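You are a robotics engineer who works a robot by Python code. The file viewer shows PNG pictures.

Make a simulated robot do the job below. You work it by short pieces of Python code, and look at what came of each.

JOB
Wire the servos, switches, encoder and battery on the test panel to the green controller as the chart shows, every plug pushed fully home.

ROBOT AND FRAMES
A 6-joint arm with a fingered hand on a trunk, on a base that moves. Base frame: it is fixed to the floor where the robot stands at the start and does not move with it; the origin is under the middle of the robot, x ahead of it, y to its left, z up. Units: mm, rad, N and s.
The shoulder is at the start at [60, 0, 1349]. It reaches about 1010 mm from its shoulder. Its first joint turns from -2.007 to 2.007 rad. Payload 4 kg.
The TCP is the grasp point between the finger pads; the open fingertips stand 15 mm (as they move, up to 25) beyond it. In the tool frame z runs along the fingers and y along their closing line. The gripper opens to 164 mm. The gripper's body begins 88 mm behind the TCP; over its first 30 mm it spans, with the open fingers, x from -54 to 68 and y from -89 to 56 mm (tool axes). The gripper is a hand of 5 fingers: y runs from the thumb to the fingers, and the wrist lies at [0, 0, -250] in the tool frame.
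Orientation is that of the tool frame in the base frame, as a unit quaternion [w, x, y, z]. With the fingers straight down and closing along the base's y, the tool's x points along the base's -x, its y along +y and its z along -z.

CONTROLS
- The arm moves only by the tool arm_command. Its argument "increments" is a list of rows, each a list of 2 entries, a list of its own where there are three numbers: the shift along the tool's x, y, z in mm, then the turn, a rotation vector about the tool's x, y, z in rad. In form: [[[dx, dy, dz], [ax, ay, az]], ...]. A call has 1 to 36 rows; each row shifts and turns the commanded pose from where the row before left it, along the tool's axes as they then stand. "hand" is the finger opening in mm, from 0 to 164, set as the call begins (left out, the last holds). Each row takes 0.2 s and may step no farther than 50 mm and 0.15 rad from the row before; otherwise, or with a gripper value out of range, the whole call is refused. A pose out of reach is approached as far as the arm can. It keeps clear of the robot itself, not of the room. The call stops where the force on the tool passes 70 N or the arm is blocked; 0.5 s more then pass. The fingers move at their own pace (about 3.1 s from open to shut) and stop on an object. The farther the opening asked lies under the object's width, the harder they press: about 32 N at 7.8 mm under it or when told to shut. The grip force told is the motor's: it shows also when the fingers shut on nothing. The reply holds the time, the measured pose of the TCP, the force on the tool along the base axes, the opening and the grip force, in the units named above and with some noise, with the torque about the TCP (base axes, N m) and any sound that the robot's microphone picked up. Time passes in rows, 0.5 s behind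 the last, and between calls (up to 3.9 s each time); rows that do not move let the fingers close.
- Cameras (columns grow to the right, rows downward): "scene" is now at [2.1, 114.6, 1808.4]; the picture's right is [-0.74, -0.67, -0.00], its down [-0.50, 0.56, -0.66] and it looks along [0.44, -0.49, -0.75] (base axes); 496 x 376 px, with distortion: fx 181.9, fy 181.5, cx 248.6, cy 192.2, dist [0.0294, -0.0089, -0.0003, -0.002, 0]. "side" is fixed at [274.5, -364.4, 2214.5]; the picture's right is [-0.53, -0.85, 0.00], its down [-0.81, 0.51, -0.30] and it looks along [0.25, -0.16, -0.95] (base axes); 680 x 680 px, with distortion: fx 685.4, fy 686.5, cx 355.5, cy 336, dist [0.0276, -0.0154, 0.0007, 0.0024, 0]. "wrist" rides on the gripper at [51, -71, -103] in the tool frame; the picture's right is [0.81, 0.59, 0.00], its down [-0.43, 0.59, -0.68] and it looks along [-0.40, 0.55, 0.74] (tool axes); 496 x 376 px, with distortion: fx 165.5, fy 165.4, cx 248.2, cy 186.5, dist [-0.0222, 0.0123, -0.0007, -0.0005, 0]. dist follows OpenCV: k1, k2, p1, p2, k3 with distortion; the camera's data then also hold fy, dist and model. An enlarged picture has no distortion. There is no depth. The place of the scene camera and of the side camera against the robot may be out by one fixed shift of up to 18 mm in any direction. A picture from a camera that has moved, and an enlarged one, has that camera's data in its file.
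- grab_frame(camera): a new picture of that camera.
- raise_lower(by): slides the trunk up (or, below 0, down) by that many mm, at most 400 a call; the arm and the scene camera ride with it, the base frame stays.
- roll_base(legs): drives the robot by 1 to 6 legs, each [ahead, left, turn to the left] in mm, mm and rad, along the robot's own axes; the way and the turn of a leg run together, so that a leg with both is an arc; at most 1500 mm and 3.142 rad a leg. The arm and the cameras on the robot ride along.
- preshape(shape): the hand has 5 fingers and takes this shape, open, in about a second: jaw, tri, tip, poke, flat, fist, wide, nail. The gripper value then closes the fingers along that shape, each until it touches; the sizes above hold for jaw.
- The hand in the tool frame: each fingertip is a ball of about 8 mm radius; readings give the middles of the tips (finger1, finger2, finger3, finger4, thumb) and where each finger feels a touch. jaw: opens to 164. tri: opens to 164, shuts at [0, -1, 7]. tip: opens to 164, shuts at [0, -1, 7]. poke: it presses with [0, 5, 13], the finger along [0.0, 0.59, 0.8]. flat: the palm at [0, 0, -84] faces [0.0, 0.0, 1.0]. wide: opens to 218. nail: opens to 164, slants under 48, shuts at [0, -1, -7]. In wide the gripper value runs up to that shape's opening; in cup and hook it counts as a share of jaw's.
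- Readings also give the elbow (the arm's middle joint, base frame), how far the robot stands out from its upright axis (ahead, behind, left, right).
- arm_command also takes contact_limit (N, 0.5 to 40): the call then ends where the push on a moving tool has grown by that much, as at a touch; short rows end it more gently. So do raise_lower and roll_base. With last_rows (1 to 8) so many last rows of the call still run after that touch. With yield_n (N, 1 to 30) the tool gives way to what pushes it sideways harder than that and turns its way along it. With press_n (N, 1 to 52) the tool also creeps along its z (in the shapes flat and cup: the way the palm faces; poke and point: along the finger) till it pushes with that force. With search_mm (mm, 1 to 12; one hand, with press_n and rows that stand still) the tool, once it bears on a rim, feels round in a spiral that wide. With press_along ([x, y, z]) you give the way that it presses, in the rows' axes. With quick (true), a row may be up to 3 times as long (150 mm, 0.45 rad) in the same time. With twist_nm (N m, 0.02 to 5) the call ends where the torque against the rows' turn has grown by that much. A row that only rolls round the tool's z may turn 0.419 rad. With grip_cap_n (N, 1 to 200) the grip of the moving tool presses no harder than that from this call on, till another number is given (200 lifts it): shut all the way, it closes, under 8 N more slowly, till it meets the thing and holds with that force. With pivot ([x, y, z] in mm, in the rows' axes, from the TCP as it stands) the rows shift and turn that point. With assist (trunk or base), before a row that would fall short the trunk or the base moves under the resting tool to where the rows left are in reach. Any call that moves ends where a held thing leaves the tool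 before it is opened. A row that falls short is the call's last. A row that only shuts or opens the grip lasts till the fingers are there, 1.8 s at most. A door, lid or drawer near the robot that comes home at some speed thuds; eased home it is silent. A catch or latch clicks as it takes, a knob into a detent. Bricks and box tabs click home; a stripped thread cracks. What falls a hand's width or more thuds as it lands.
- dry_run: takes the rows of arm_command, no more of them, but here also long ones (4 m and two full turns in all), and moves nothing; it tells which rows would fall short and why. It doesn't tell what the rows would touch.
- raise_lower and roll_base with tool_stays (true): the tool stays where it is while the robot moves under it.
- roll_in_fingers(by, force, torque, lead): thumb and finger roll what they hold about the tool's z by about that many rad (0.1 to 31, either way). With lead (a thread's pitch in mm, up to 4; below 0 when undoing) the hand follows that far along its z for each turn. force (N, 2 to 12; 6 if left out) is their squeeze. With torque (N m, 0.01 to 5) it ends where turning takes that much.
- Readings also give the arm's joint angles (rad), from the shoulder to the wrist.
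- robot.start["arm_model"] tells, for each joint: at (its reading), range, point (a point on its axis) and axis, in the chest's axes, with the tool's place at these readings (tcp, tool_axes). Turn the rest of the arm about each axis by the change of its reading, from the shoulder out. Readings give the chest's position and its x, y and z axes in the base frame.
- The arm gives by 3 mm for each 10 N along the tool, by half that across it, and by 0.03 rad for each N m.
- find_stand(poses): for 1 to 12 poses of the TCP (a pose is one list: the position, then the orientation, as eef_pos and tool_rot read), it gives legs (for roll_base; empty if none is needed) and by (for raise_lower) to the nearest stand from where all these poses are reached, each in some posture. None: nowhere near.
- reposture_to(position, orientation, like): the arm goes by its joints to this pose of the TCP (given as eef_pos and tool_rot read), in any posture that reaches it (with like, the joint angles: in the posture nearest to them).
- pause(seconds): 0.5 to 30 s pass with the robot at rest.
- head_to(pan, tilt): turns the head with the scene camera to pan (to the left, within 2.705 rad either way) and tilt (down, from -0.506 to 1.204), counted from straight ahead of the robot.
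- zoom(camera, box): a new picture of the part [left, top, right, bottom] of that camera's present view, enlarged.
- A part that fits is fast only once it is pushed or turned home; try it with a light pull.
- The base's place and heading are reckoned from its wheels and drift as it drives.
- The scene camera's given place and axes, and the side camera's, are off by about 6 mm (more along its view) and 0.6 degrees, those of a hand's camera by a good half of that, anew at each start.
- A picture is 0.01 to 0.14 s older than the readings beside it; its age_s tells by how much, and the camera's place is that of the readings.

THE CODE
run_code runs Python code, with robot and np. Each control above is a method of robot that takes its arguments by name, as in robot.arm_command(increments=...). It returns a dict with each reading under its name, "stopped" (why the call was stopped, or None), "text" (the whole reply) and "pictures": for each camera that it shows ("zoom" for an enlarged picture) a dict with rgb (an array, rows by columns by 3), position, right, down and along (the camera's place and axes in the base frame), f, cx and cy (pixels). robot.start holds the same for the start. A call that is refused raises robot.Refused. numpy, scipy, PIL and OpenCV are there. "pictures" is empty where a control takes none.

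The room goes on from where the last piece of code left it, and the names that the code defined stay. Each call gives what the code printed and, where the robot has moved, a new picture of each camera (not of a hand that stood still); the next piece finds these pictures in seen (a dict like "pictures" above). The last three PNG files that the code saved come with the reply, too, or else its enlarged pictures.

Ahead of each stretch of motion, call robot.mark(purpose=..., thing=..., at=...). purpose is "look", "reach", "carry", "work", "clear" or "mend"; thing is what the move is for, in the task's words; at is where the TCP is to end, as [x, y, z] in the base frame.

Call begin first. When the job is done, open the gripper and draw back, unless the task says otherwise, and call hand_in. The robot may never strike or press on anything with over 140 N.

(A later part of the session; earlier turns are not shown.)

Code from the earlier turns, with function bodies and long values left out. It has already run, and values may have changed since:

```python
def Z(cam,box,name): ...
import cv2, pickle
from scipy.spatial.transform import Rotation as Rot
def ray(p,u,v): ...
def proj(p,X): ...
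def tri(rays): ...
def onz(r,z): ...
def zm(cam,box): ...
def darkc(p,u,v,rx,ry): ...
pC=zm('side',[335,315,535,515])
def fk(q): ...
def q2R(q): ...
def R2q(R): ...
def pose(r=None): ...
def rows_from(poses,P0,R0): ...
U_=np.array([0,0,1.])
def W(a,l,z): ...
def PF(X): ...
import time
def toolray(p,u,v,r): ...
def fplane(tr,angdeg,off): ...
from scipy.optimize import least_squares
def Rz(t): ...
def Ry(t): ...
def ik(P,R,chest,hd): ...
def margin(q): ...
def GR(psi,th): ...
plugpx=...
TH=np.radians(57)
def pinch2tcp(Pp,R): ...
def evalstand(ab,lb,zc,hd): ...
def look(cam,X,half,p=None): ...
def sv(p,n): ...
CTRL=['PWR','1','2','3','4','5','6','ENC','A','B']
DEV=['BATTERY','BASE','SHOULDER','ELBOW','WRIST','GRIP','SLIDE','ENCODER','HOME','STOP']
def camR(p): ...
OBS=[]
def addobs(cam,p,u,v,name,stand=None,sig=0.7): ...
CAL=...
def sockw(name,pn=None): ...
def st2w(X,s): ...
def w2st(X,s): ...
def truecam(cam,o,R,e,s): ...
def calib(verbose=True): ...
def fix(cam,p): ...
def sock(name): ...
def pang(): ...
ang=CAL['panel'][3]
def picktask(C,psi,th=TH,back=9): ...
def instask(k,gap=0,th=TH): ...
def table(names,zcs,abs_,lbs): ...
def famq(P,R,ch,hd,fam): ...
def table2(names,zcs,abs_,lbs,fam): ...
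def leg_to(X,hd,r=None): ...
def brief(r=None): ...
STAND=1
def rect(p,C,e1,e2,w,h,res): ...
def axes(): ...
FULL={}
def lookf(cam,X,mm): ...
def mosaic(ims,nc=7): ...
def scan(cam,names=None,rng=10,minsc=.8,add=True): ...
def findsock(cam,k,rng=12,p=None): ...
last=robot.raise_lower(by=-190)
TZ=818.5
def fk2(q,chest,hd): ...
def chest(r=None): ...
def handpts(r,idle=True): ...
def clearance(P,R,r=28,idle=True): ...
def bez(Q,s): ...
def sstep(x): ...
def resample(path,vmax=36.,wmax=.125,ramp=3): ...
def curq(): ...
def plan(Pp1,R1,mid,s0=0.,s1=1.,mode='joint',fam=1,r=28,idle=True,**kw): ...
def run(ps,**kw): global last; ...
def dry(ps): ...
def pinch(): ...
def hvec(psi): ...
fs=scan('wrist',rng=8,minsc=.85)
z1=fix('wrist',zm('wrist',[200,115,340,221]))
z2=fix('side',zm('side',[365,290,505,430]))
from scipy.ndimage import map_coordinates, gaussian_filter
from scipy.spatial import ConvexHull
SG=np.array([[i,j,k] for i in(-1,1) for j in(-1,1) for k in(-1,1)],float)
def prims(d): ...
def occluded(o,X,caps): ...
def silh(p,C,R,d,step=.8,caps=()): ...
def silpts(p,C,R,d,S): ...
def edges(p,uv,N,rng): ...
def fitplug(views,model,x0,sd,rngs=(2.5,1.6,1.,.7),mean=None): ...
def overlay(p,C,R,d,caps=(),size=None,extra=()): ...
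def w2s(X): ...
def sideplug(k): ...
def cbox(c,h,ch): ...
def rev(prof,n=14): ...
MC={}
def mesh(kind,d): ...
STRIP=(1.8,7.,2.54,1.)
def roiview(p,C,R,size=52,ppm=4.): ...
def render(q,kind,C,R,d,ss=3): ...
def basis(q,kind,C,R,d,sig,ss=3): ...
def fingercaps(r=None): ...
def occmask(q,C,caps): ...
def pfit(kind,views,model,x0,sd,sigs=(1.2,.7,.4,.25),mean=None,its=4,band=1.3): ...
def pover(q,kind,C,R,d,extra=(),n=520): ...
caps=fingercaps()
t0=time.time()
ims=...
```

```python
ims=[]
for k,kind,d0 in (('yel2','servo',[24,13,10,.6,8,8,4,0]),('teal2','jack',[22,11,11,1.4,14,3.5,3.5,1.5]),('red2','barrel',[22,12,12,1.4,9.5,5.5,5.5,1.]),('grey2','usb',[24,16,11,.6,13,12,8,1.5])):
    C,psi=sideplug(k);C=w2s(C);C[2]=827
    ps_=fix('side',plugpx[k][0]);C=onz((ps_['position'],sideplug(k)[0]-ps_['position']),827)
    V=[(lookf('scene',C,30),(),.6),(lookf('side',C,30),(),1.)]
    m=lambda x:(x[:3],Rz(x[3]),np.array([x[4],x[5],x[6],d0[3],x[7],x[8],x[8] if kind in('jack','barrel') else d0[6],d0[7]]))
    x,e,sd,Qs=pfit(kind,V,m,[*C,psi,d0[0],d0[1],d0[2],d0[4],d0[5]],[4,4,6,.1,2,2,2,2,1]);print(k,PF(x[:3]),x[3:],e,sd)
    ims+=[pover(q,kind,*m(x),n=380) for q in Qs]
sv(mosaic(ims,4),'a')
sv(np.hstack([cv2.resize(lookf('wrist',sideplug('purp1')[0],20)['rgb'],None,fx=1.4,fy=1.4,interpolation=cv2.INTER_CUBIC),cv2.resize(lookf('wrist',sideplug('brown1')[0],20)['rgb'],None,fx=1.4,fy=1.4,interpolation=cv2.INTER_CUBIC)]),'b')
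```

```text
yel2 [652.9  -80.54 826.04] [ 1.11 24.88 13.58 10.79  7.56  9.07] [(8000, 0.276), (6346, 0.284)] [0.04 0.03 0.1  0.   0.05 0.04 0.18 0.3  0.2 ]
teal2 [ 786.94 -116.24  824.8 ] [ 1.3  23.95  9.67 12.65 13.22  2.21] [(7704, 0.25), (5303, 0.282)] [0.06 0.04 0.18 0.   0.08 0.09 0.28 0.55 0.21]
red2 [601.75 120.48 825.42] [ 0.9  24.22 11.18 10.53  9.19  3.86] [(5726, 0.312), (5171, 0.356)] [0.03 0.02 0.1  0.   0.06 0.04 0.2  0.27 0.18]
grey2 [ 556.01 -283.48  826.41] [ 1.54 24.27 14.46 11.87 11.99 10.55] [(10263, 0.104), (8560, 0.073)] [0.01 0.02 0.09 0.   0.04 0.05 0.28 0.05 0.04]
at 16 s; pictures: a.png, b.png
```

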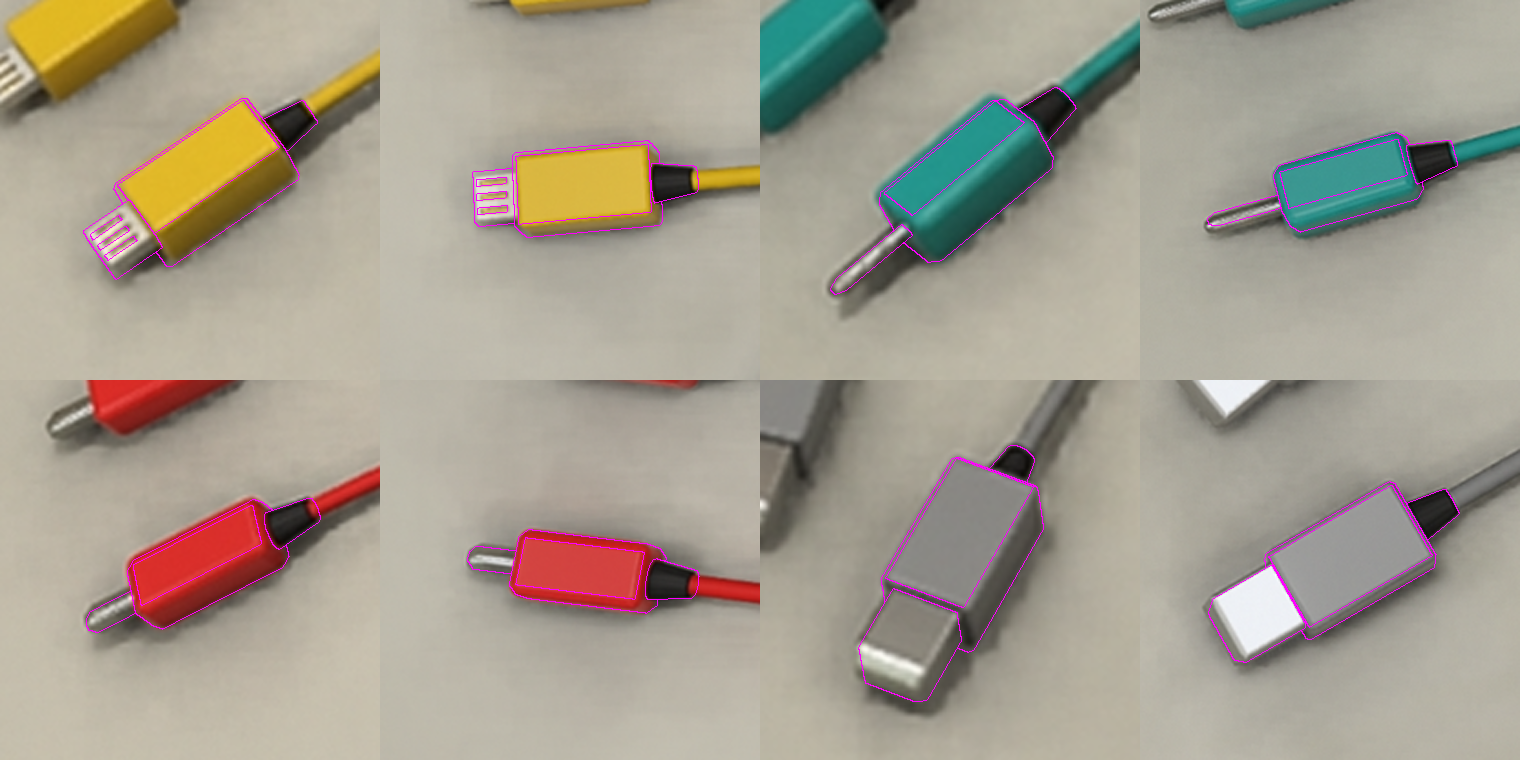

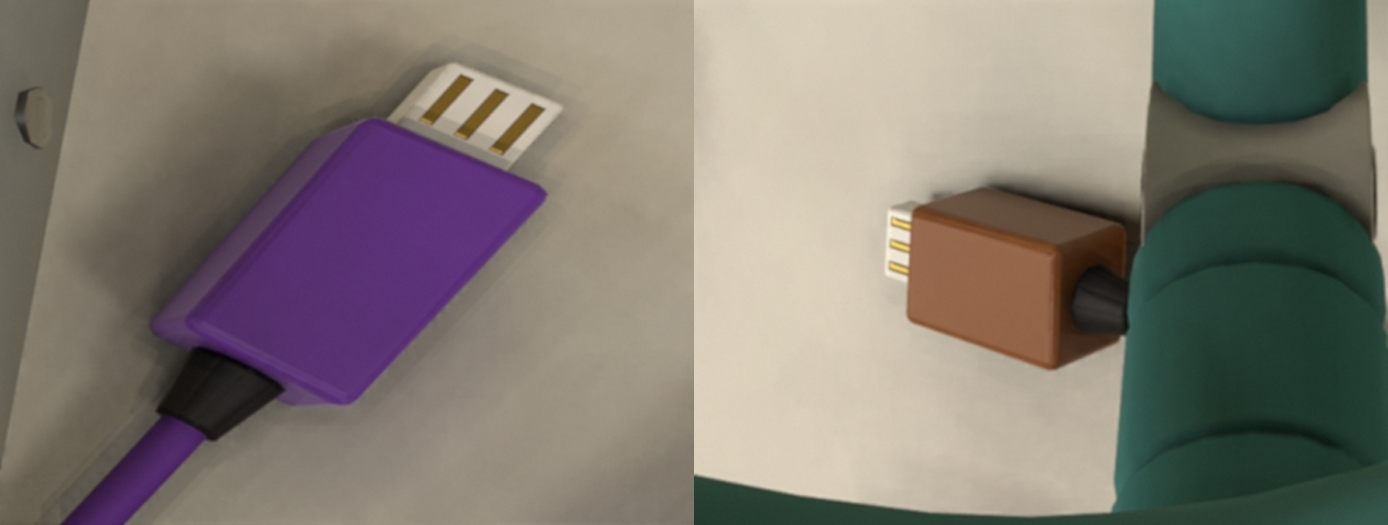

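```python
DIM={'servo':np.array([24,13,11,.55,8,8,4,0]),'jack':np.array([24,11,11,1.4,14,3.5,3.5,1.5]),'barrel':np.array([24,11,11,1.3,9.5,5.5,5.5,1.5]),'usb':np.array([24,15,12,.5,12,12,8,1.5])}
STRIP=(1.9,6.8,2.54,.8)
import inspect
def mesh(kind,d):
    key=(kind,tuple(np.round(d,4)))
    if key in MC: return MC[key]
    L,Wd,H,ch,nl,nw,nh,ex=d[:8]
    if kind=='servo': nose=cbox([L/2+nl/2-.5,0,0],[nl/2+.5,nw/2,nh/2],.15)
    elif kind=='usb': nose=np.array([[x,y*(nw/2-e),z*(nh/2-e)] for x,e in((L/2-.5,0),(L/2+nl-ex,0),(L/2+nl,ex*.8)) for y in(-1,1) for z in(-1,1)])
    else: nose=rev([(L/2-.5,nw/2),(L/2+nl-ex,nw/2),(L/2+nl,nw/2*.5)])
    parts=[nose,cbox([0,0,0],[L/2,Wd/2,H/2],ch),rev([(-L/2+.2,3.3),(-L/2-6.6,2.15)])];out=[]
    for V in parts:
        h=ConvexHull(V);out.append((V,h.simplices,h.equations))
    strips=[]
    if kind=='servo':
        x0,x1,pt,sw=(d[8:12] if len(d)>8 else STRIP)
        strips=[np.array([[L/2+x0,y-sw/2,nh/2],[L/2+x1,y-sw/2,nh/2],[L/2+x1,y+sw/2,nh/2],[L/2+x0,y+sw/2,nh/2]]) for y in(-pt,0,pt)]
    if len(MC)>200: MC.clear()
    MC[key]=(out,strips);return MC[key]
MC.clear();TZ=820.5
def flatfit(kind,V,C,psi,sdz=.01,**kw):
    m=lambda x:(x[:3],Rz(x[3]),DIM[kind])
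    x,e,sd,Qs=pfit(kind,V,m,[*C,psi],[4,4,sdz,.12],**kw)
    return x[:3],x[3],[pover(q,kind,*m(x),n=380) for q in Qs],e
ims=[]
for k in ('green2','green1'):
    C,psi=sideplug(k);C[2]=826
    for V in ([(lookf('wrist',C,30),caps,1.)],[(fix('side',pC),(),1.)]):
        c,ps_,im,e=flatfit('servo',V,C,psi);ims+=im;print(k,PF(c),np.degrees(ps_-ang),e)
sv(mosaic(ims,4),'a')
z1=fix('wrist',z1['raw']);P,R=pose();im=cv2.resize(z1['rgb'],None,fx=2,fy=2,interpolation=cv2.INTER_CUBIC)
for an in (54,126,270):
    X=P+R@np.array([28*np.cos(np.radians(an)),28*np.sin(np.radians(an)),7]);u,v=proj(z1,X);d=X-z1['position']
    n=d/np.linalg.norm(d);e1=np.cross(n,U_);e1/=np.linalg.norm(e1);e2=np.cross(n,e1)
    for rad in (8,9.7):
        uv=proj(z1,np.array([X+rad*(np.cos(t)*e1+np.sin(t)*e2) for t in np.linspace(0,6.283,60)]))
        cv2.polylines(im,[np.round(uv*2+.5).astype(np.int32)],True,(255,0,0),1)
sv(im,'b')
```

```text
green2 [ 800.47 -501.6   826.  ] 9.96120044142298 [(6904, 0.146)]
green2 [ 799.85 -502.33  826.  ] 9.641315216103946 [(6879, 0.125)]
green1 [ 792.94 -462.73  826.01] 11.087967561016443 [(1294, 0.123)]
green1 [ 792.38 -463.37  826.  ] 10.200998495002624 [(6837, 0.123)]
at 16 s; pictures: a.png, b.png
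```

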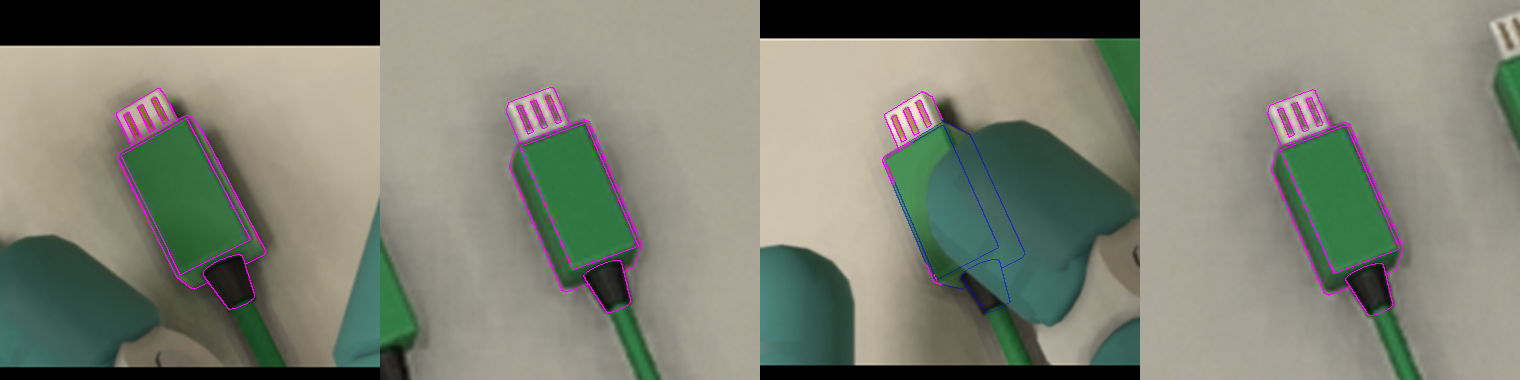

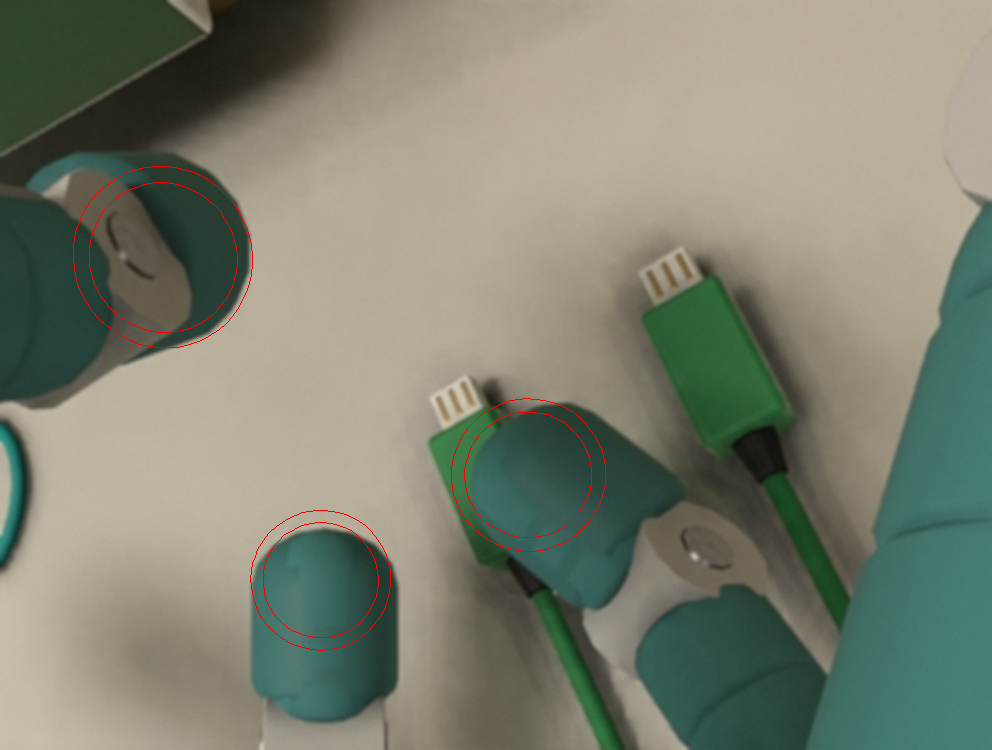

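```python
PIN=np.array([0,19.9,7.])
C=W(792.8,-462.9,826);psi=ang+np.radians(10.2)
G=C-8.5*hvec(psi);G[2]=TZ+10.3
R1=GR(psi,TH)
ps=plan(G+11*U_,R1,[],mode='slerp',vmax=14)
run(ps)
def tipsw(r=None):
    r=r or last;P,R=pose(r);return P+np.array(r['fingertips'])@R.T
caps=fingercaps()
c,ps_,im,e=flatfit('servo',[(lookf('wrist',C,30),caps,1.)],C,psi,sigs=(.7,.4,.25));print(PF(c),np.degrees(ps_-ang),e)
print('tips in plug frame',(tipsw()-c)@Rz(psi),'pinch',(pinch()-c)@Rz(psi))
sv(im[0],'a');sv(lookf('wrist',C,35),'b');sv(lookf('scene',C,60),'c')
```

```text
plan: 5 rows, margin 0.63 (end 0.63), max dq 0.00, table 11.0 (mid 13.6), panel 65.5, pitch -0..0, q end [0.82 0.99 0.   1.58 1.7  0.79 0.69]
t 17.2 stop None tcp [ 787.52 -464.08  861.9 ] F [ 0.36  0.46 -0.3 ] open 40.1 ff 0.1 q [0.817, 0.988, 0.0, 1.588, 1.71, 0.782, 0.679]
    torque: [-0.01, 0.01, -0.01]
    fingertips: [[108.9, -35.6, -7.0], [15.6, 22.7, 7.1], [-16.2, 22.8, 7.2], [-109.1, -35.2, -9.0], [0.0, -28.0, 6.0]]
[ 793.29 -464.    826.  ] 9.81608266885285 [(4733, 0.187)]
tips in plug frame [[   7.61 -107.86   69.95]
 [ -12.23  -14.72   13.08]
 [ -12.1    17.08   12.81]
 [   6.41  110.15   69.84]
 [  14.67    0.96   56.04]] pinch [-10.73   0.88  15.41]
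at 17 s; pictures: scene, wrist, side, a.png, b.png, c.png
```

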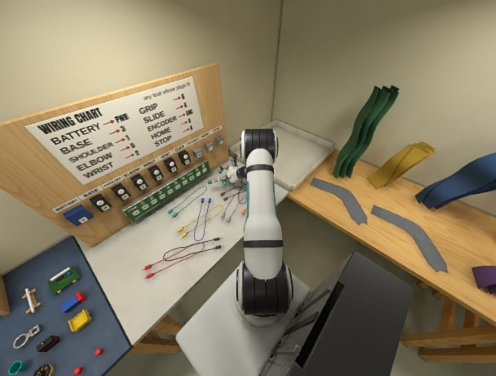

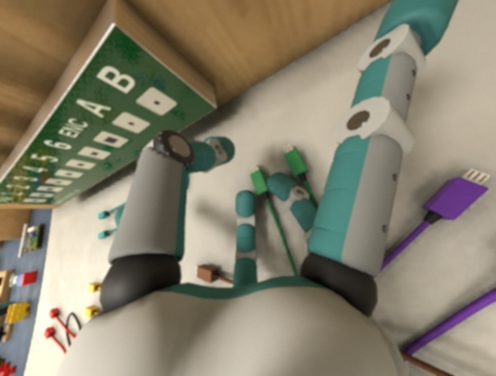

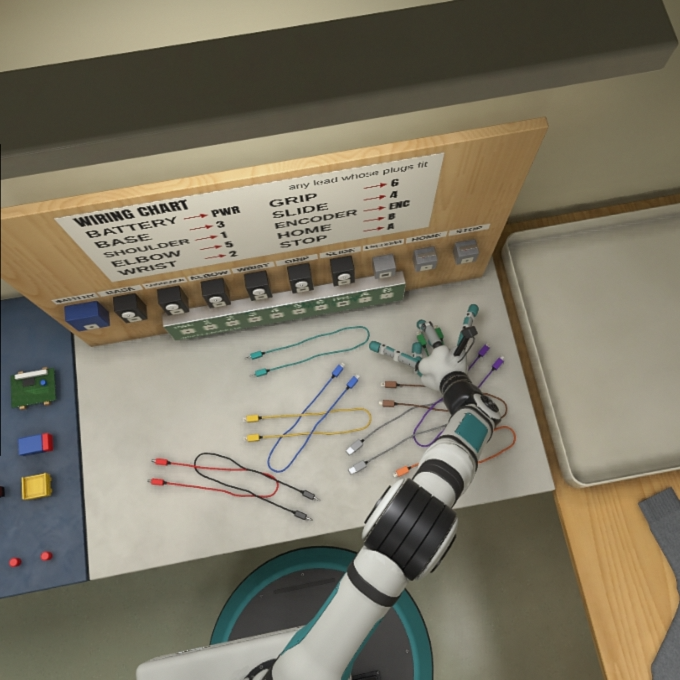

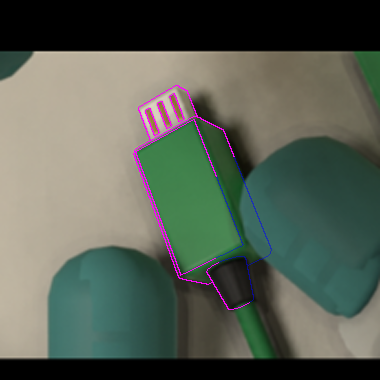

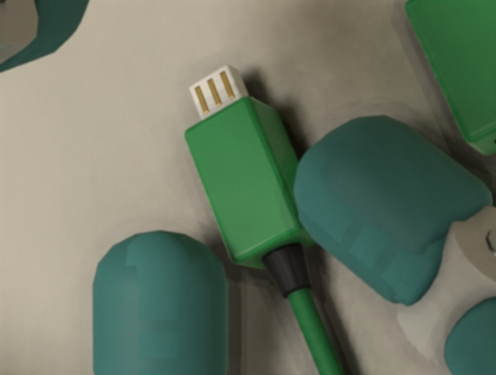

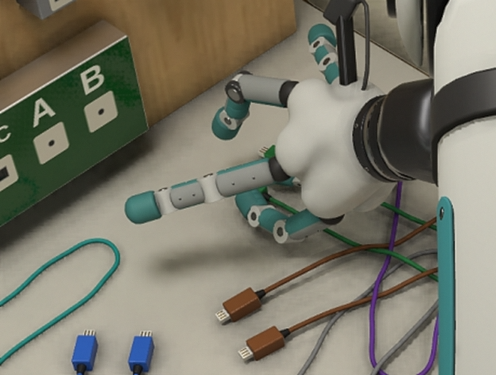

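```python
fs=scan('wrist',rng=4,minsc=.88);calib()
c,ps_,im,e=flatfit('servo',[(lookf('wrist',C,30),caps,1.)],C,psi,sigs=(.7,.4,.25));print(PF(c),np.degrees(ps_-ang),e)
G=c-8*hvec(psi);G[2]=TZ+10.3
def line(Pp1,step,R=None):
    P0,R0=pose();R=R0 if R is None else R;Pp0=P0+R0@PIN;n=max(1,int(np.ceil(np.linalg.norm(Pp1-Pp0)/step)))
    w=Rot.from_matrix(R@R0.T).as_rotvec();out=[]
    for i in range(1,n+1):
        Ri=Rot.from_rotvec(w*i/n).as_matrix()@R0;out.append((Pp0+(Pp1-Pp0)*i/n-Ri@PIN,Ri))
    return out
def via(pts,R=None):
    "pts: list of (pinch point, step)"
    P0,R0=pose();R=R0 if R is None else R;Pp0=P0+R0@PIN;out=[]
    for Pp1,step in pts:
        n=max(1,int(np.ceil(np.linalg.norm(Pp1-Pp0)/step-1e-6)))
        out+=[(Pp0+(Pp1-Pp0)*i/n-R@PIN,R) for i in range(1,n+1)];Pp0=Pp1
    return out
run(via([(G+7*U_,4),(G+2*U_,2.5),(G-4*U_,1)],R1),contact_limit=2.5)
print('tips in plug frame',(tipsw()-c)@Rz(psi),'pinch',(pinch()-c)@Rz(psi))
sv(lookf('wrist',C,35),'b');sv(lookf('scene',C,60),'c')
```

```text
wrist [('1', 4.7, 0.5), ('2', 4.4, 0.4), ('3', 4.0, 0.3), ('4', 3.8, 0.4), ('5', 3.6, 0.3), ('6', 3.1, 0.3), ('ENC', 2.8, 0.2), ('A', 2.5, 0.2), ('B', 2.1, 0.1)]
panel [ 762.0976 -496.3297  889.6949   -0.3619   46.2857   80.4365  116.1417   -0.2253   -1.1182]
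wrist [ 7.8627  2.7586  0.2242  0.0195 -0.0049 -0.012 ]
side [ 5.9511 -5.6602 -8.5623  0.0109 -0.0098 -0.0119]
scene [ 8.8914 -0.9733 -5.19   -0.0035 -0.0088  0.0009]
sd panel [0.6158 0.5558 1.259  0.0017 0.0798 0.1469 0.5588 0.1587 0.5548] wrist [1.1023 0.6607 1.4939 0.0035 0.0012 0.0016]
st {0: array([0., 0., 0.]), 1: array([ 7.2454, -0.1217,  0.0015])}
wrist 25 rms 1.17 max 3.67
side 22 rms 0.23 max 0.84
scene 61 rms 0.29 max 1.38
[ 792.  -461.9  826. ] 2.617483356052616 [(5046, 0.33)]
t 18.8 stop stopped in row 5: the force on the tool changed by as much as was asked; the commanded pose now lies on the row's line, as far along as the tool got tcp [ 791.14 -462.9   853.7 ] F [-0.04  0.09  0.3 ] open 39.8 ff 0.0 q [0.815, 1.009, 0.0, 1.576, 1.721, 0.787, 0.672]
    torque: [0.0, 0.01, 0.01]
    fingertips: [[108.9, -35.6, -7.0], [15.7, 22.2, 6.2], [-18.0, 21.9, 7.5], [-109.1, -35.2, -9.0], [0.0, -28.0, 6.0]]
    touch: [-, [26.3, 43.2, -2.7], [-25.5, 43.2, -3.0], -, -]
    stopped in row 5: the force on the tool changed by as much as was asked; the commanded pose now lies on the row's line, as far along as the tool got
tips in plug frame [[  11.95 -109.8    61.36]
 [  -7.93  -16.5     5.68]
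 [  -6.53   17.2     5.24]
 [  10.99  108.2    62.2 ]
 [  19.21   -0.93   47.96]] pinch [-5.94 -0.8   7.19]
at 19 s; pictures: scene, wrist, side, b.png, c.png
```

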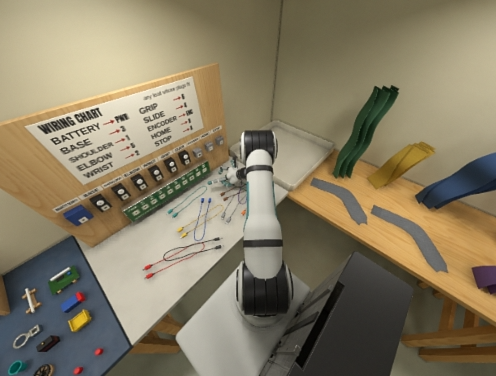

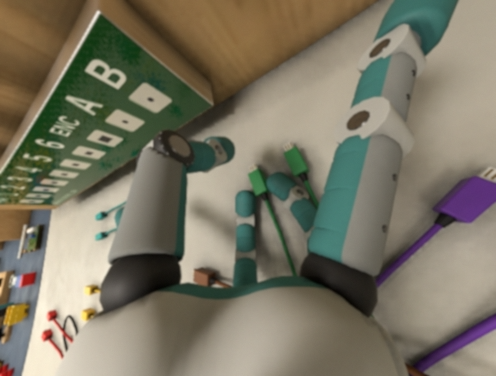

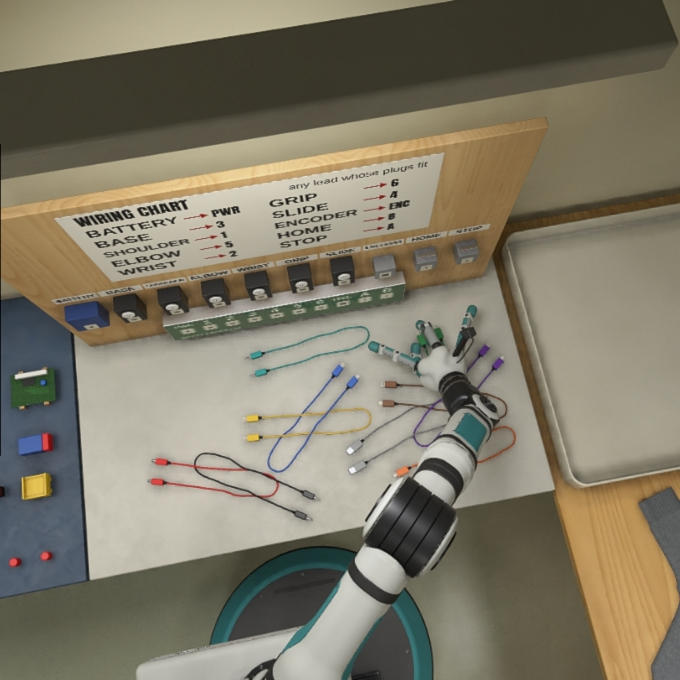

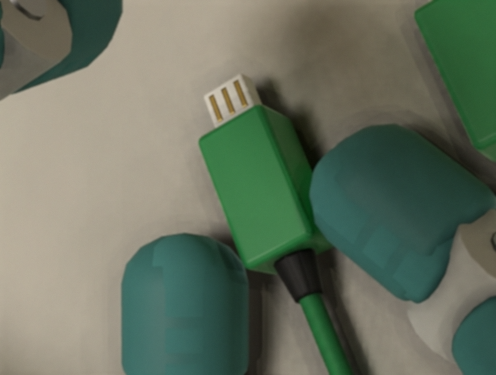

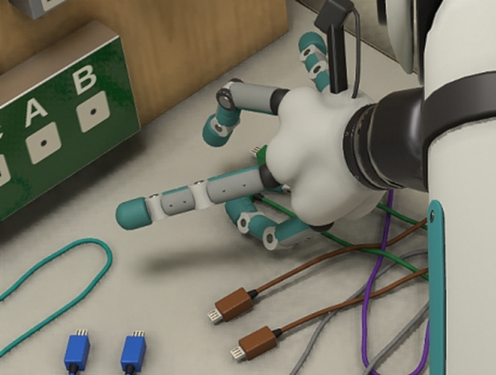

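```python
from scipy.sparse import lil_matrix
def pkey(o): return (o['cam'],o['st'],tuple(np.round(o['o'],2)))
def calib(verbose=True):
    sts=sorted({o['st'] for o in OBS if o['cam']!='side'}-{0});pts=sorted({o['name'] for o in OBS}-set(CTRL+DEV))
    keys=list(dict.fromkeys(pkey(o) for o in OBS));groups={k:[o for o in OBS if pkey(o)==k] for k in keys}
    CAL.setdefault('pe',{})
    for k in pts:
        if k not in CAL['pts']: CAL['pts'][k]=tri([(o['o'],o['R']@o['d']) for o in OBS if o['name']==k])[0]
    x0=np.concatenate([CAL['panel'],CAL['wrist'],CAL['side'],CAL['scene']]+[CAL['st'].get(s,np.zeros(3)) for s in sts]+[CAL['pts'][k] for k in pts]+[CAL['pe'].get(k,np.zeros(6)) for k in keys])
    def unp(x):
        d={'panel':x[:9],'wrist':x[9:15],'side':x[15:21],'scene':x[21:27],'st':{0:np.zeros(3)},'pts':{},'pe':{}};i=27
        for s in sts: d['st'][s]=x[i:i+3];i+=3
        for k in pts: d['pts'][k]=x[i:i+3];i+=3
        for k in keys: d['pe'][k]=x[i:i+6];i+=6
        return d
    PE={'wrist':np.array([.7,.7,.7,.002,.002,.002]),'scene':np.array([.4,.4,.4,.0007,.0007,.0007]),'side':np.full(6,1e-5)}
    GD={k:(np.array([o['d'] for o in g]),np.array([o['sig'] for o in g])) for k,g in groups.items()}
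    def gres(d,k,XS,raw=False):
        g=groups[k];o=g[0];c,R=truecam(o['cam'],o['o'],o['R'],d[o['cam']]+d['pe'][k],d['st'].get(o['st'],np.zeros(3)))
        v=(np.array([XS[o['name']] for o in g])-c)@R;n=np.linalg.norm(v,axis=1);e=v/n[:,None]-GD[k][0]
        if raw: return np.linalg.norm(e,axis=1)*n
        return np.concatenate([(e/np.hypot(GD[k][1],.06/n)[:,None]).ravel(),d['pe'][k]/PE[o['cam']]])
    def allX(d): return {**{k:sockw(k,d['panel']) for k in CTRL+DEV},**d['pts']}
    def res(x):
        d=unp(x);XS=allX(d);out=[gres(d,k,XS) for k in keys]
        out+= [d['wrist']/np.array([2.5,2.5,3.5,.005,.005,.005]),d['side']/np.array([12,12,14,.01,.01,.01]),d['scene']/np.array([12,12,14,.01,.01,.01]),(d['panel'][4:]-[46,80,115,0,0])/np.array([.02,.03,.1,.05,.1])]
        out+= [d['st'][s]/np.array([25,25,.03]) for s in sts]
        return np.concatenate(out)
    ng=len(x0)-6*len(keys);ofs=np.cumsum([0]+[3*len(groups[k])+6 for k in keys])
    def jac(x):
        f0=res(x);J=np.zeros((len(f0),len(x)));h=1e-6
        for i in range(ng):
            x2=x.copy();x2[i]+=h;J[:,i]=(res(x2)-f0)/h
        for j in range(6):
            x2=x.copy();x2[ng+j::6]+=h;df=(res(x2)-f0)/h
            for n in range(len(keys)): J[ofs[n]:ofs[n+1],ng+6*n+j]=df[ofs[n]:ofs[n+1]]
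        return J
    x=x0
    for it in range(6):
        f=res(x);J=jac(x);w=1/np.sqrt(1+(f/2.5)**2);H=(J.T*w)@J;x=x-np.linalg.solve(H,(J.T*w)@f)
    d=unp(x);CAL.update(d);XS=allX(d);sd=np.sqrt(np.diag(np.linalg.inv(H)))
    if verbose:
        with np.printoptions(precision=4):
            for k in ('panel','wrist','side','scene'): print(k,CAL[k])
            print('sd panel',sd[:4],'wrist',sd[9:15]);print('st',CAL['st'])
            for k in [k for k in keys if k[0]=='wrist'][-6:]: print('  pe',len(groups[k]),d['pe'][k],round(float(gres(d,k,XS,True).max()),2))
        for c in ('side','scene'):
            m=np.concatenate([gres(d,k,XS,True) for k in keys if k[0]==c]);print(c,len(m),'rms',round(np.sqrt(np.mean(np.square(m))),2),'max',round(max(m),2))
calib();fs=scan('wrist',rng=5,minsc=.88);fs2=scan('scene',rng=4,minsc=.9);calib()
p=FULL[('wrist',last['clock'])];P,R=pose()
with np.printoptions(precision=4): print(R.T@(p['position']-P),R.T@camR(p),p['age_s'])
sv(mosaic([f['th'] for f in fs]),'a')
```

```text
panel [ 757.5265 -496.6127  895.63     -0.3666   45.9985   80.0026  114.9993   -0.0089   -0.0002]
wrist [ 2.3462  0.0619 -3.2447  0.0011 -0.0017 -0.0011]
side [  6.3069 -14.929   -7.4436   0.003   -0.0089  -0.008 ]
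scene [ 3.3798 -9.1152 -5.2723 -0.0079 -0.0031  0.0025]
sd panel [1.2586 1.3631 1.6945 0.0028] wrist [1.4736 1.2938 1.6929 0.003  0.0016 0.0023]
st {0: array([0., 0., 0.]), 1: array([4.6542, 0.9762, 0.0027])}
  pe 8 [ 0.039   0.1147  0.0707 -0.0006  0.0005 -0.0006] 0.69
  pe 4 [ 0.0257 -0.2638  0.0263  0.0008 -0.0003  0.    ] 0.2
  pe 4 [ 0.5936 -0.3189 -0.1513  0.0004  0.0005  0.0004] 0.07
  pe 9 [-0.4708  0.4823 -0.068  -0.0004 -0.0011  0.    ] 0.11
side 22 rms 0.14 max 0.48
scene 61 rms 0.18 max 0.76
wrist [('PWR', -3.0, -0.4), ('1', -2.6, -0.3), ('2', -2.4, -0.4), ('3', -2.4, -0.6), ('4', -1.6, -0.5), ('5', -1.3, -0.5), ('6', -1.1, -0.5), ('ENC', -1.1, -0.6), ('A', -0.9, -0.5), ('B', -0.7, -0.5)]
scene [('PWR', 0.2, 0.3), ('1', 0.2, 0.2), ('2', 0.0, 0.3), ('3', 0.4, 0.3), ('4', 0.2, 0.5), ('5', 0.4, 0.2), ('6', 0.2, 0.5), ('ENC', 0.4, 0.2), ('A', 0.5, 0.2), ('B', 0.3, 0.5), ('BATTERY', 0.2, 0.2), ('BASE', 0.0, 0.2), ('SHOULDER', 0.1, 0.4), ('ELBOW', 0.1, 0.1), ('WRIST', 0.0, 0.2), ('GRIP', 0.3, 0.2), ('SLIDE', 0.4, 0.2), ('ENCODER', 0.4, 0.2), ('HOME', 0.5, 0.2), ('STOP', 0.1, 0.2)]
panel [ 757.4098 -496.592   895.9316   -0.3665   45.9988   80.0018  114.9979   -0.011     0.0016]
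wrist [ 2.4604  0.1933 -3.3513  0.001  -0.0018 -0.0011]
side [  6.405  -14.9368  -7.7441   0.003   -0.0089  -0.0082]
scene [ 3.7653 -9.1186 -5.55   -0.0078 -0.0034  0.0025]
sd panel [1.2129 1.2832 1.6503 0.0026] wrist [1.434  1.2612 1.6662 0.003  0.0014 0.0022]
st {0: array([0., 0., 0.]), 1: array([4.8551, 0.8559, 0.0027])}
  pe 8 [ 0.0376  0.1156  0.0655 -0.0006  0.0005 -0.0007] 0.68
  pe 4 [ 0.0061 -0.2457  0.0037  0.0007 -0.0003  0.    ] 0.19
  pe 4 [ 0.4101 -0.278  -0.2523  0.0003  0.0003  0.0001] 0.07
  pe 9 [-0.6831  0.563  -0.2157 -0.0003 -0.0011 -0.0003] 0.12
  pe 10 [ 0.3816 -0.1186  0.2727  0.      0.0003  0.0007] 0.23
side 22 rms 0.13 max 0.44
scene 81 rms 0.17 max 0.71
[  50.6656  -71.072  -103.9754] [[ 0.8087 -0.4314 -0.3998]
 [ 0.5882  0.594   0.5488]
 [ 0.0007 -0.679   0.7342]] 0.048
at 19 s; pictures: a.png
```

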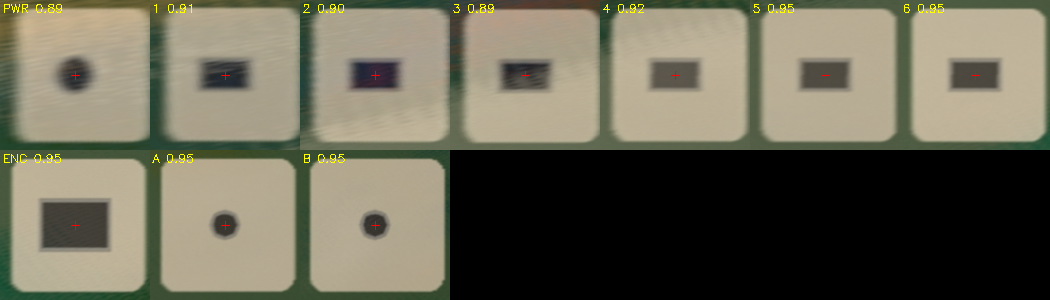

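```python
CT=np.array([51.,-70.8,-103.1])
cz=np.array([-0.3985,0.5487,0.735]);cz/=np.linalg.norm(cz);cx_=np.array([0.809,0.5878,0.]);cx_-=cz*(cz@cx_);cx_/=np.linalg.norm(cx_)
CR=np.stack([cx_,np.cross(cz,cx_),cz],1);print(CR)
tcps=[np.array(robot.start['eef_pos']),np.array([451.0,-381.8,1129.8]),W(786.76,-464.05,888.5),W(787.52,-464.08,861.9),np.array(last['eef_pos'])]
wk=list(dict.fromkeys(pkey(o) for o in OBS if o['cam']=='wrist'))
OBS_old=[dict(o) for o in OBS]
for k,t in zip(wk,tcps):
    for o in OBS:
        if pkey(o)==k:
            Rt=o['R']@CR.T;d=Rt.T@(o['o']-t);o['o']=t+Rt@CT
    print(d)
calib()
```

```text
[[ 0.81 -0.43 -0.4 ]
 [ 0.59  0.59  0.55]
 [-0.   -0.68  0.73]]
[  51.32  -70.19 -102.3 ]
[  51.12  -71.15 -102.91]
[  50.2   -69.97 -102.3 ]
[  52.13  -70.85 -101.06]
[  50.49  -71.05 -104.08]
panel [ 757.316  -497.0177  896.1831   -0.3665   45.9988   80.0019  114.9974   -0.0106    0.0005]
wrist [ 2.6662  0.0013 -3.2935  0.0009 -0.0015 -0.0008]
side [  6.8224 -15.1165  -7.9331   0.003   -0.009   -0.0081]
scene [ 4.1065 -9.3633 -5.6467 -0.0078 -0.0034  0.0025]
sd panel [1.2136 1.284  1.6509 0.0026] wrist [1.4364 1.262  1.6659 0.003  0.0014 0.0022]
st {0: array([0., 0., 0.]), 1: array([5.0373, 0.6924, 0.0028])}
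  pe 8 [ 0.049   0.1039  0.08   -0.0005  0.0006 -0.0006] 0.68
  pe 4 [-0.0243 -0.2221 -0.0153  0.0007 -0.0004  0.0001] 0.19
  pe 4 [ 0.1816  0.2592  0.2974 -0.0002  0.0008  0.0005] 0.08
  pe 9 [ 0.296  -0.7674 -0.0681  0.0003 -0.0008  0.0001] 0.1
  pe 10 [-0.3096  0.5948 -0.4251 -0.0001 -0.0005 -0.0001] 0.22
side 22 rms 0.12 max 0.41
scene 81 rms 0.16 max 0.67
at 19 s; pictures: none, as the robot has not moved
```

```python
for o,oo in zip(OBS,OBS_old): o['o']=(o['o']+oo['o'])/2
calib(False)
def pose(r=None):
    r=r or last
    if '_pose' not in r:
        P=np.array(r['eef_pos'],float);R=q2R(r['tool_rot']);p=r['pictures'].get('wrist')
        if p is None and r is last: p=robot.grab_frame(camera='wrist')['pictures']['wrist']
        if p is not None:
            R2=camR(p)@CR.T;R=Rot.from_matrix([R,R2]).mean().as_matrix();P=(P+p['position']-R@CT)/2
        r['_pose']=(P,R)
    return r['_pose'][0].copy(),r['_pose'][1].copy()
def fix(cam,p):
    s=CAL['st'].get(STAND,np.zeros(3));p=dict(p)
    if cam=='wrist':
        P,R=pose();Rc=R@CR;p.update(position=P+R@CT,right=Rc[:,0],down=Rc[:,1],along=Rc[:,2])
    o,R=truecam(cam,np.array(p['position']),camR(p),CAL[cam],s)
    o=w2st(o,s);R=Rz(-s[2])@R
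    q=dict(p);q.update(position=o,right=R[:,0],down=R[:,1],along=R[:,2],raw=p,cam=cam);return q
def handpts(r,idle=True):
    pts=[]
    for i,an in enumerate((-18,54,126,198,270)):
        e=np.array([np.cos(np.radians(an)),np.sin(np.radians(an)),0])
        J=[(116,-8,8),(100,-22,9),(77,-48,11),(47,-88,11)] if (idle and i in(0,3)) else [(r,7,8),(r+16-.3*(r-28),-7.6-.13*(r-28),8.8),(53+.23*r,-43,10),(47,-88,11)]
        for j in range(4): pts.append([*(e*J[j][0]+[0,0,J[j][1]]),J[j][2]])
        for j in range(3):
            m=(np.array(J[j])+J[j+1])/2;pts.append([*(e*m[0]+[0,0,m[1]]),m[2]])
    for an in range(0,360,30):
        for z_ in (-98,-125): pts.append([46*np.cos(np.radians(an)),46*np.sin(np.radians(an)),z_,10])
    pts+=[[0,0,-170,45],[0,0,-210,45],[0,0,-250,62],[56,-78,-113,19]]
    return np.array(pts)
def fingercaps(r=None):
    r=r or last;P,R=pose(r);caps=[]
    for i,t in enumerate(np.array(r['fingertips'])):
        rr=np.hypot(t[0],t[1]);an=np.radians((-18,54,126,198,270)[i]);e=np.array([np.cos(an),np.sin(an),0])
        if rr>100: J=[t,e*98+[0,0,-22],e*76+[0,0,-48],e*47+[0,0,-88]]
        else: J=[t+e*1.5+[0,0,-1.3],e*(rr+16-.3*(rr-28))+[0,0,-7.6-.13*(rr-28)],e*(53+.23*rr)+[0,0,-44],e*47+[0,0,-88]]
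        for j in range(3): caps.append((P+R@J[j],P+R@J[j+1],10.3+.8*j))
    return caps
caps=fingercaps()
c,ps_,im,e=flatfit('servo',[(lookf('wrist',C,30),caps,1.)],C,psi,sigs=(.7,.4,.25));print(PF(c),np.degrees(ps_-ang),e)
print('tips in plug frame',(tipsw()-c)@Rz(psi),'pinch',(pinch()-c)@Rz(psi))
P,R=pose();print('touch z',(P+R@np.array([26,43.2,-2.8]))[2],'tilt',np.degrees(np.arccos(-R[2,2])))
sv(im[0],'a')
```

```text
[ 793.16 -461.75  826.  ] 9.702064359539145 [(5921, 0.212)]
tips in plug frame [[  10.52 -109.55   61.65]
 [  -9.41  -16.21    6.03]
 [  -8.03   17.48    5.61]
 [   9.47  108.46   62.62]
 [  17.73   -0.66   48.32]] pinch [-7.43 -0.52  7.55]
touch z 819.2750410121097 tilt 57.12055505382486
at 19 s; pictures: a.png
```

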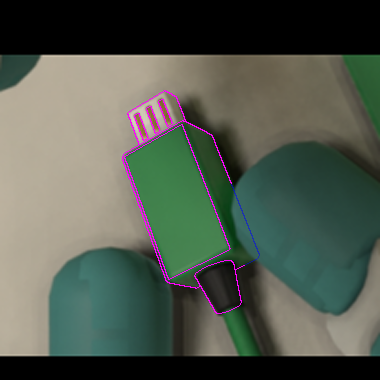

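```python
TH=np.radians(52);TZ=820.
R1=GR(psi,TH);G=c-8.3*hvec(psi);G[2]=pinch()[2]
ps=line(G-0.5*U_,.25,R1)[-1:]
P0,R0=pose();Rm=GR(psi,np.radians(54.5))
ps=[((G+pinch())/2-Rm@PIN,Rm),(G-1*U_-R1@PIN,R1)]+[(G-k*U_-R1@PIN,R1) for k in (2,3,4,5,6,7)]
run(ps,contact_limit=2.5,hand=35.5)
caps=fingercaps();C[2]=825.5
c,ps_,im,e=flatfit('servo',[(lookf('wrist',C,30),caps,1.)],C,psi,sigs=(.7,.4,.25));print(PF(c),np.degrees(ps_-ang),e)
print('tips in plug frame',(tipsw()-c)@Rz(psi),'pinch',(pinch()-c)@Rz(psi))
sv(im[0],'a');sv(lookf('wrist',C,35),'b')
```

```text
t 20.2 stop stopped in row 4: the force on the tool changed by as much as was asked; the commanded pose now lies on the row's line, as far along as the tool got tcp [ 791.38 -461.56  852.27] F [ 0.57 -0.1   0.  ] open 35.9 ff 0.1 q [0.796, 0.986, 0.0, 1.562, 1.606, 0.714, 0.791]
    torque: [-0.01, 0.01, -0.02]
    fingertips: [[113.2, -36.9, -10.1], [15.3, 21.3, 8.0], [-15.4, 19.5, 7.4], [-113.3, -36.3, -10.9], [-0.2, -26.3, 6.4]]
    stopped in row 4: the force on the tool changed by as much as was asked; the commanded pose now lies on the row's line, as far along as the tool got
[ 793.35 -460.01  825.5 ] 10.134320678167887 [(5807, 0.191)]
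tips in plug frame [[  12.91 -114.5    61.53]
 [  -8.93  -16.4     4.98]
 [  -8.41   14.3     6.92]
 [  11.07  111.99   62.67]
 [  18.99   -0.99   43.59]] pinch [-8.92 -1.11  6.77]
at 20 s; pictures: scene, wrist, side, a.png, b.png
```

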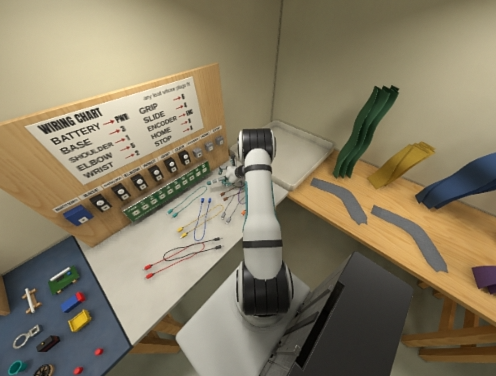

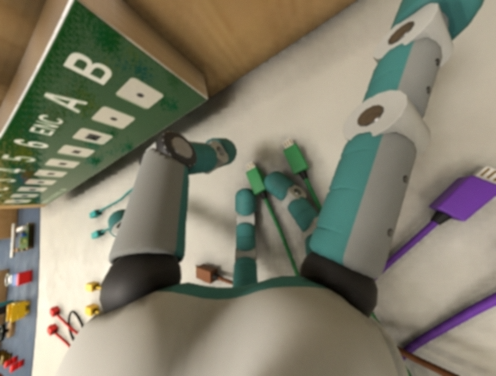

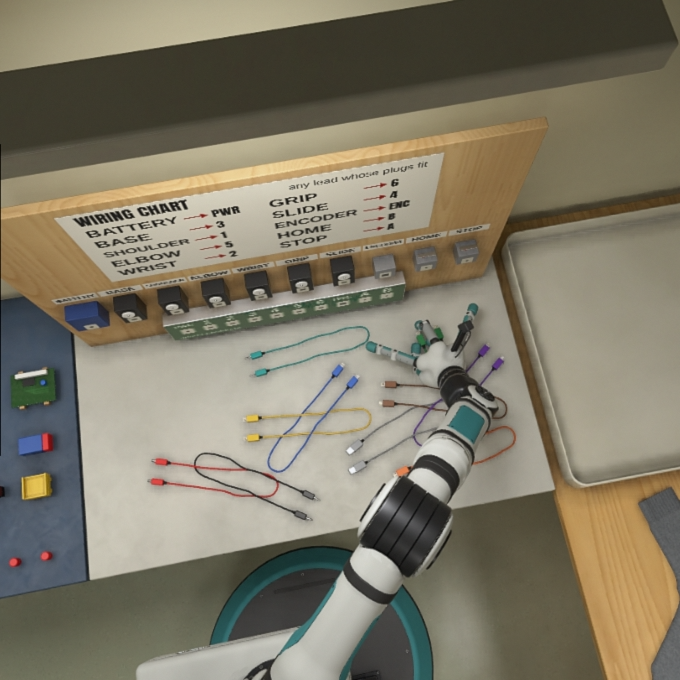

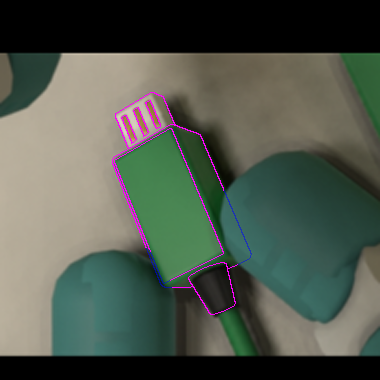

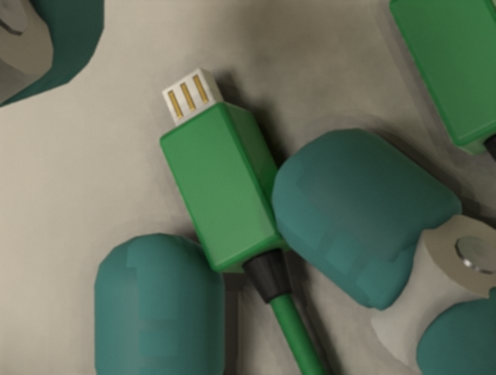

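```python
T=pinch()-2.2*U_+1.0*hvec(psi)+0.8*hvec(psi+np.pi/2)
ps=via([(T,1.5)]);ps+=[ps[-1]]*2
run(ps)
def report(kind,C,psi,**kw):
    caps=fingercaps()
    c,ps_,im,e=flatfit(kind,[(lookf('wrist',C,30),caps,1.)],C,psi,**{'sigs':(.7,.4,.25),**kw});print('plug',PF(c),round(np.degrees(ps_-ang),1),e)
    t=(tipsw()-c)@Rz(ps_);print('f2',t[1],'f3',t[2],'pinch',(pinch()-c)@Rz(ps_))
    return c,ps_,im[0]
c,ps_,im=report('servo',C,psi);sv(im,'a')
```

```text
t 21.3 stop None tcp [ 791.85 -460.49  850.19] F [ 0.89 -0.09  1.6 ] open 36.3 ff 0.1 q [0.794, 0.99, 0.0, 1.56, 1.611, 0.712, 0.787]
    mean force: [0.15, -0.25, 0.76]
    torque: [-0.01, 0.0, 0.01]
    fingertips: [[113.2, -36.9, -10.1], [15.6, 20.6, 7.1], [-15.4, 19.5, 7.4], [-113.3, -36.3, -10.9], [-0.2, -26.3, 6.4]]
    touch: [-, [25.0, 41.6, -2.7], [-24.5, 40.6, -2.2], -, -]
plug [ 793.14 -459.96  825.51] 10.2 [(5746, 0.199)]
f2 [ -8.36 -15.84   4.01] f3 [-7.6  15.16  4.82] pinch [-8.08 -0.24  4.69]
at 21 s; pictures: scene, wrist, side, a.png
```

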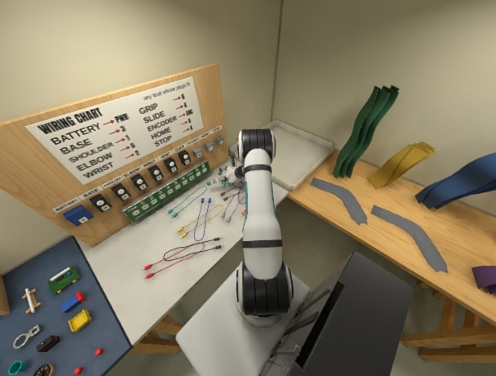

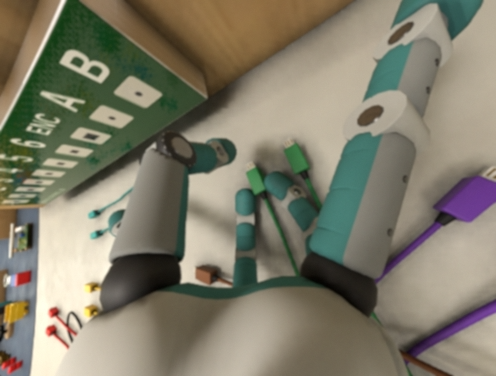

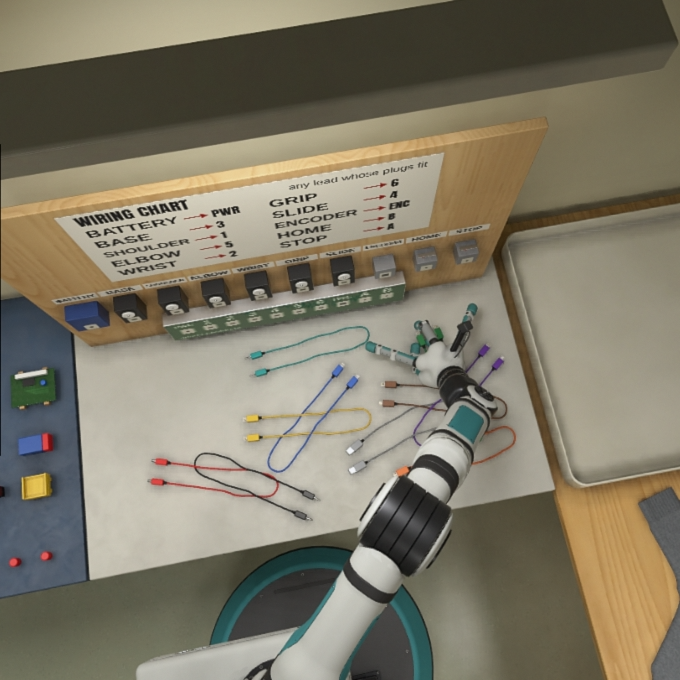

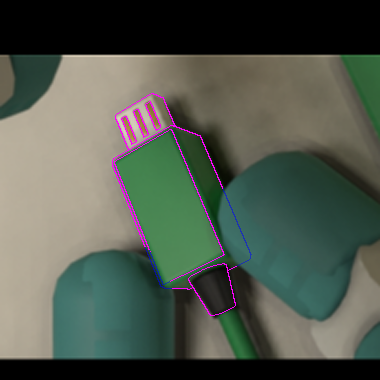

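```python
def still(n=2,**kw):
    global last
    last=robot.arm_command(increments=[[[0,0,0],[0,0,0]]]*n,**kw);brief();return last
still(2,hand=27,grip_cap_n=12)
c,ps_,im=report('servo',C,psi);sv(im,'a');sv(lookf('wrist',C,35),'b')
```

```text
t 23.0 stop None tcp [ 792.21 -460.56  850.11] F [-0.32  0.84  0.4 ] open 26.5 ff 0.0 q [0.794, 0.991, 0.0, 1.56, 1.611, 0.714, 0.785]
    mean force: [0.14, 0.3, 0.24]
    torque: [0.02, 0.0, -0.02]
    fingertips: [[113.2, -36.9, -10.1], [14.6, 19.7, 7.6], [-14.0, 20.3, 8.3], [-110.9, -36.0, -8.7], [-0.7, -21.2, 7.0]]
    touch: [-, [5.6, 20.2, 8.4], [-7.4, 20.0, 7.7], -, -]
plug [ 794.38 -459.21  825.5 ] 9.2 [(5346, 0.185)]
f2 [ -8.15 -15.63   4.34] f3 [-8.57 12.97  3.55] pinch [-9.06 -1.05  4.61]
at 23 s; pictures: scene, wrist, side, a.png, b.png
```

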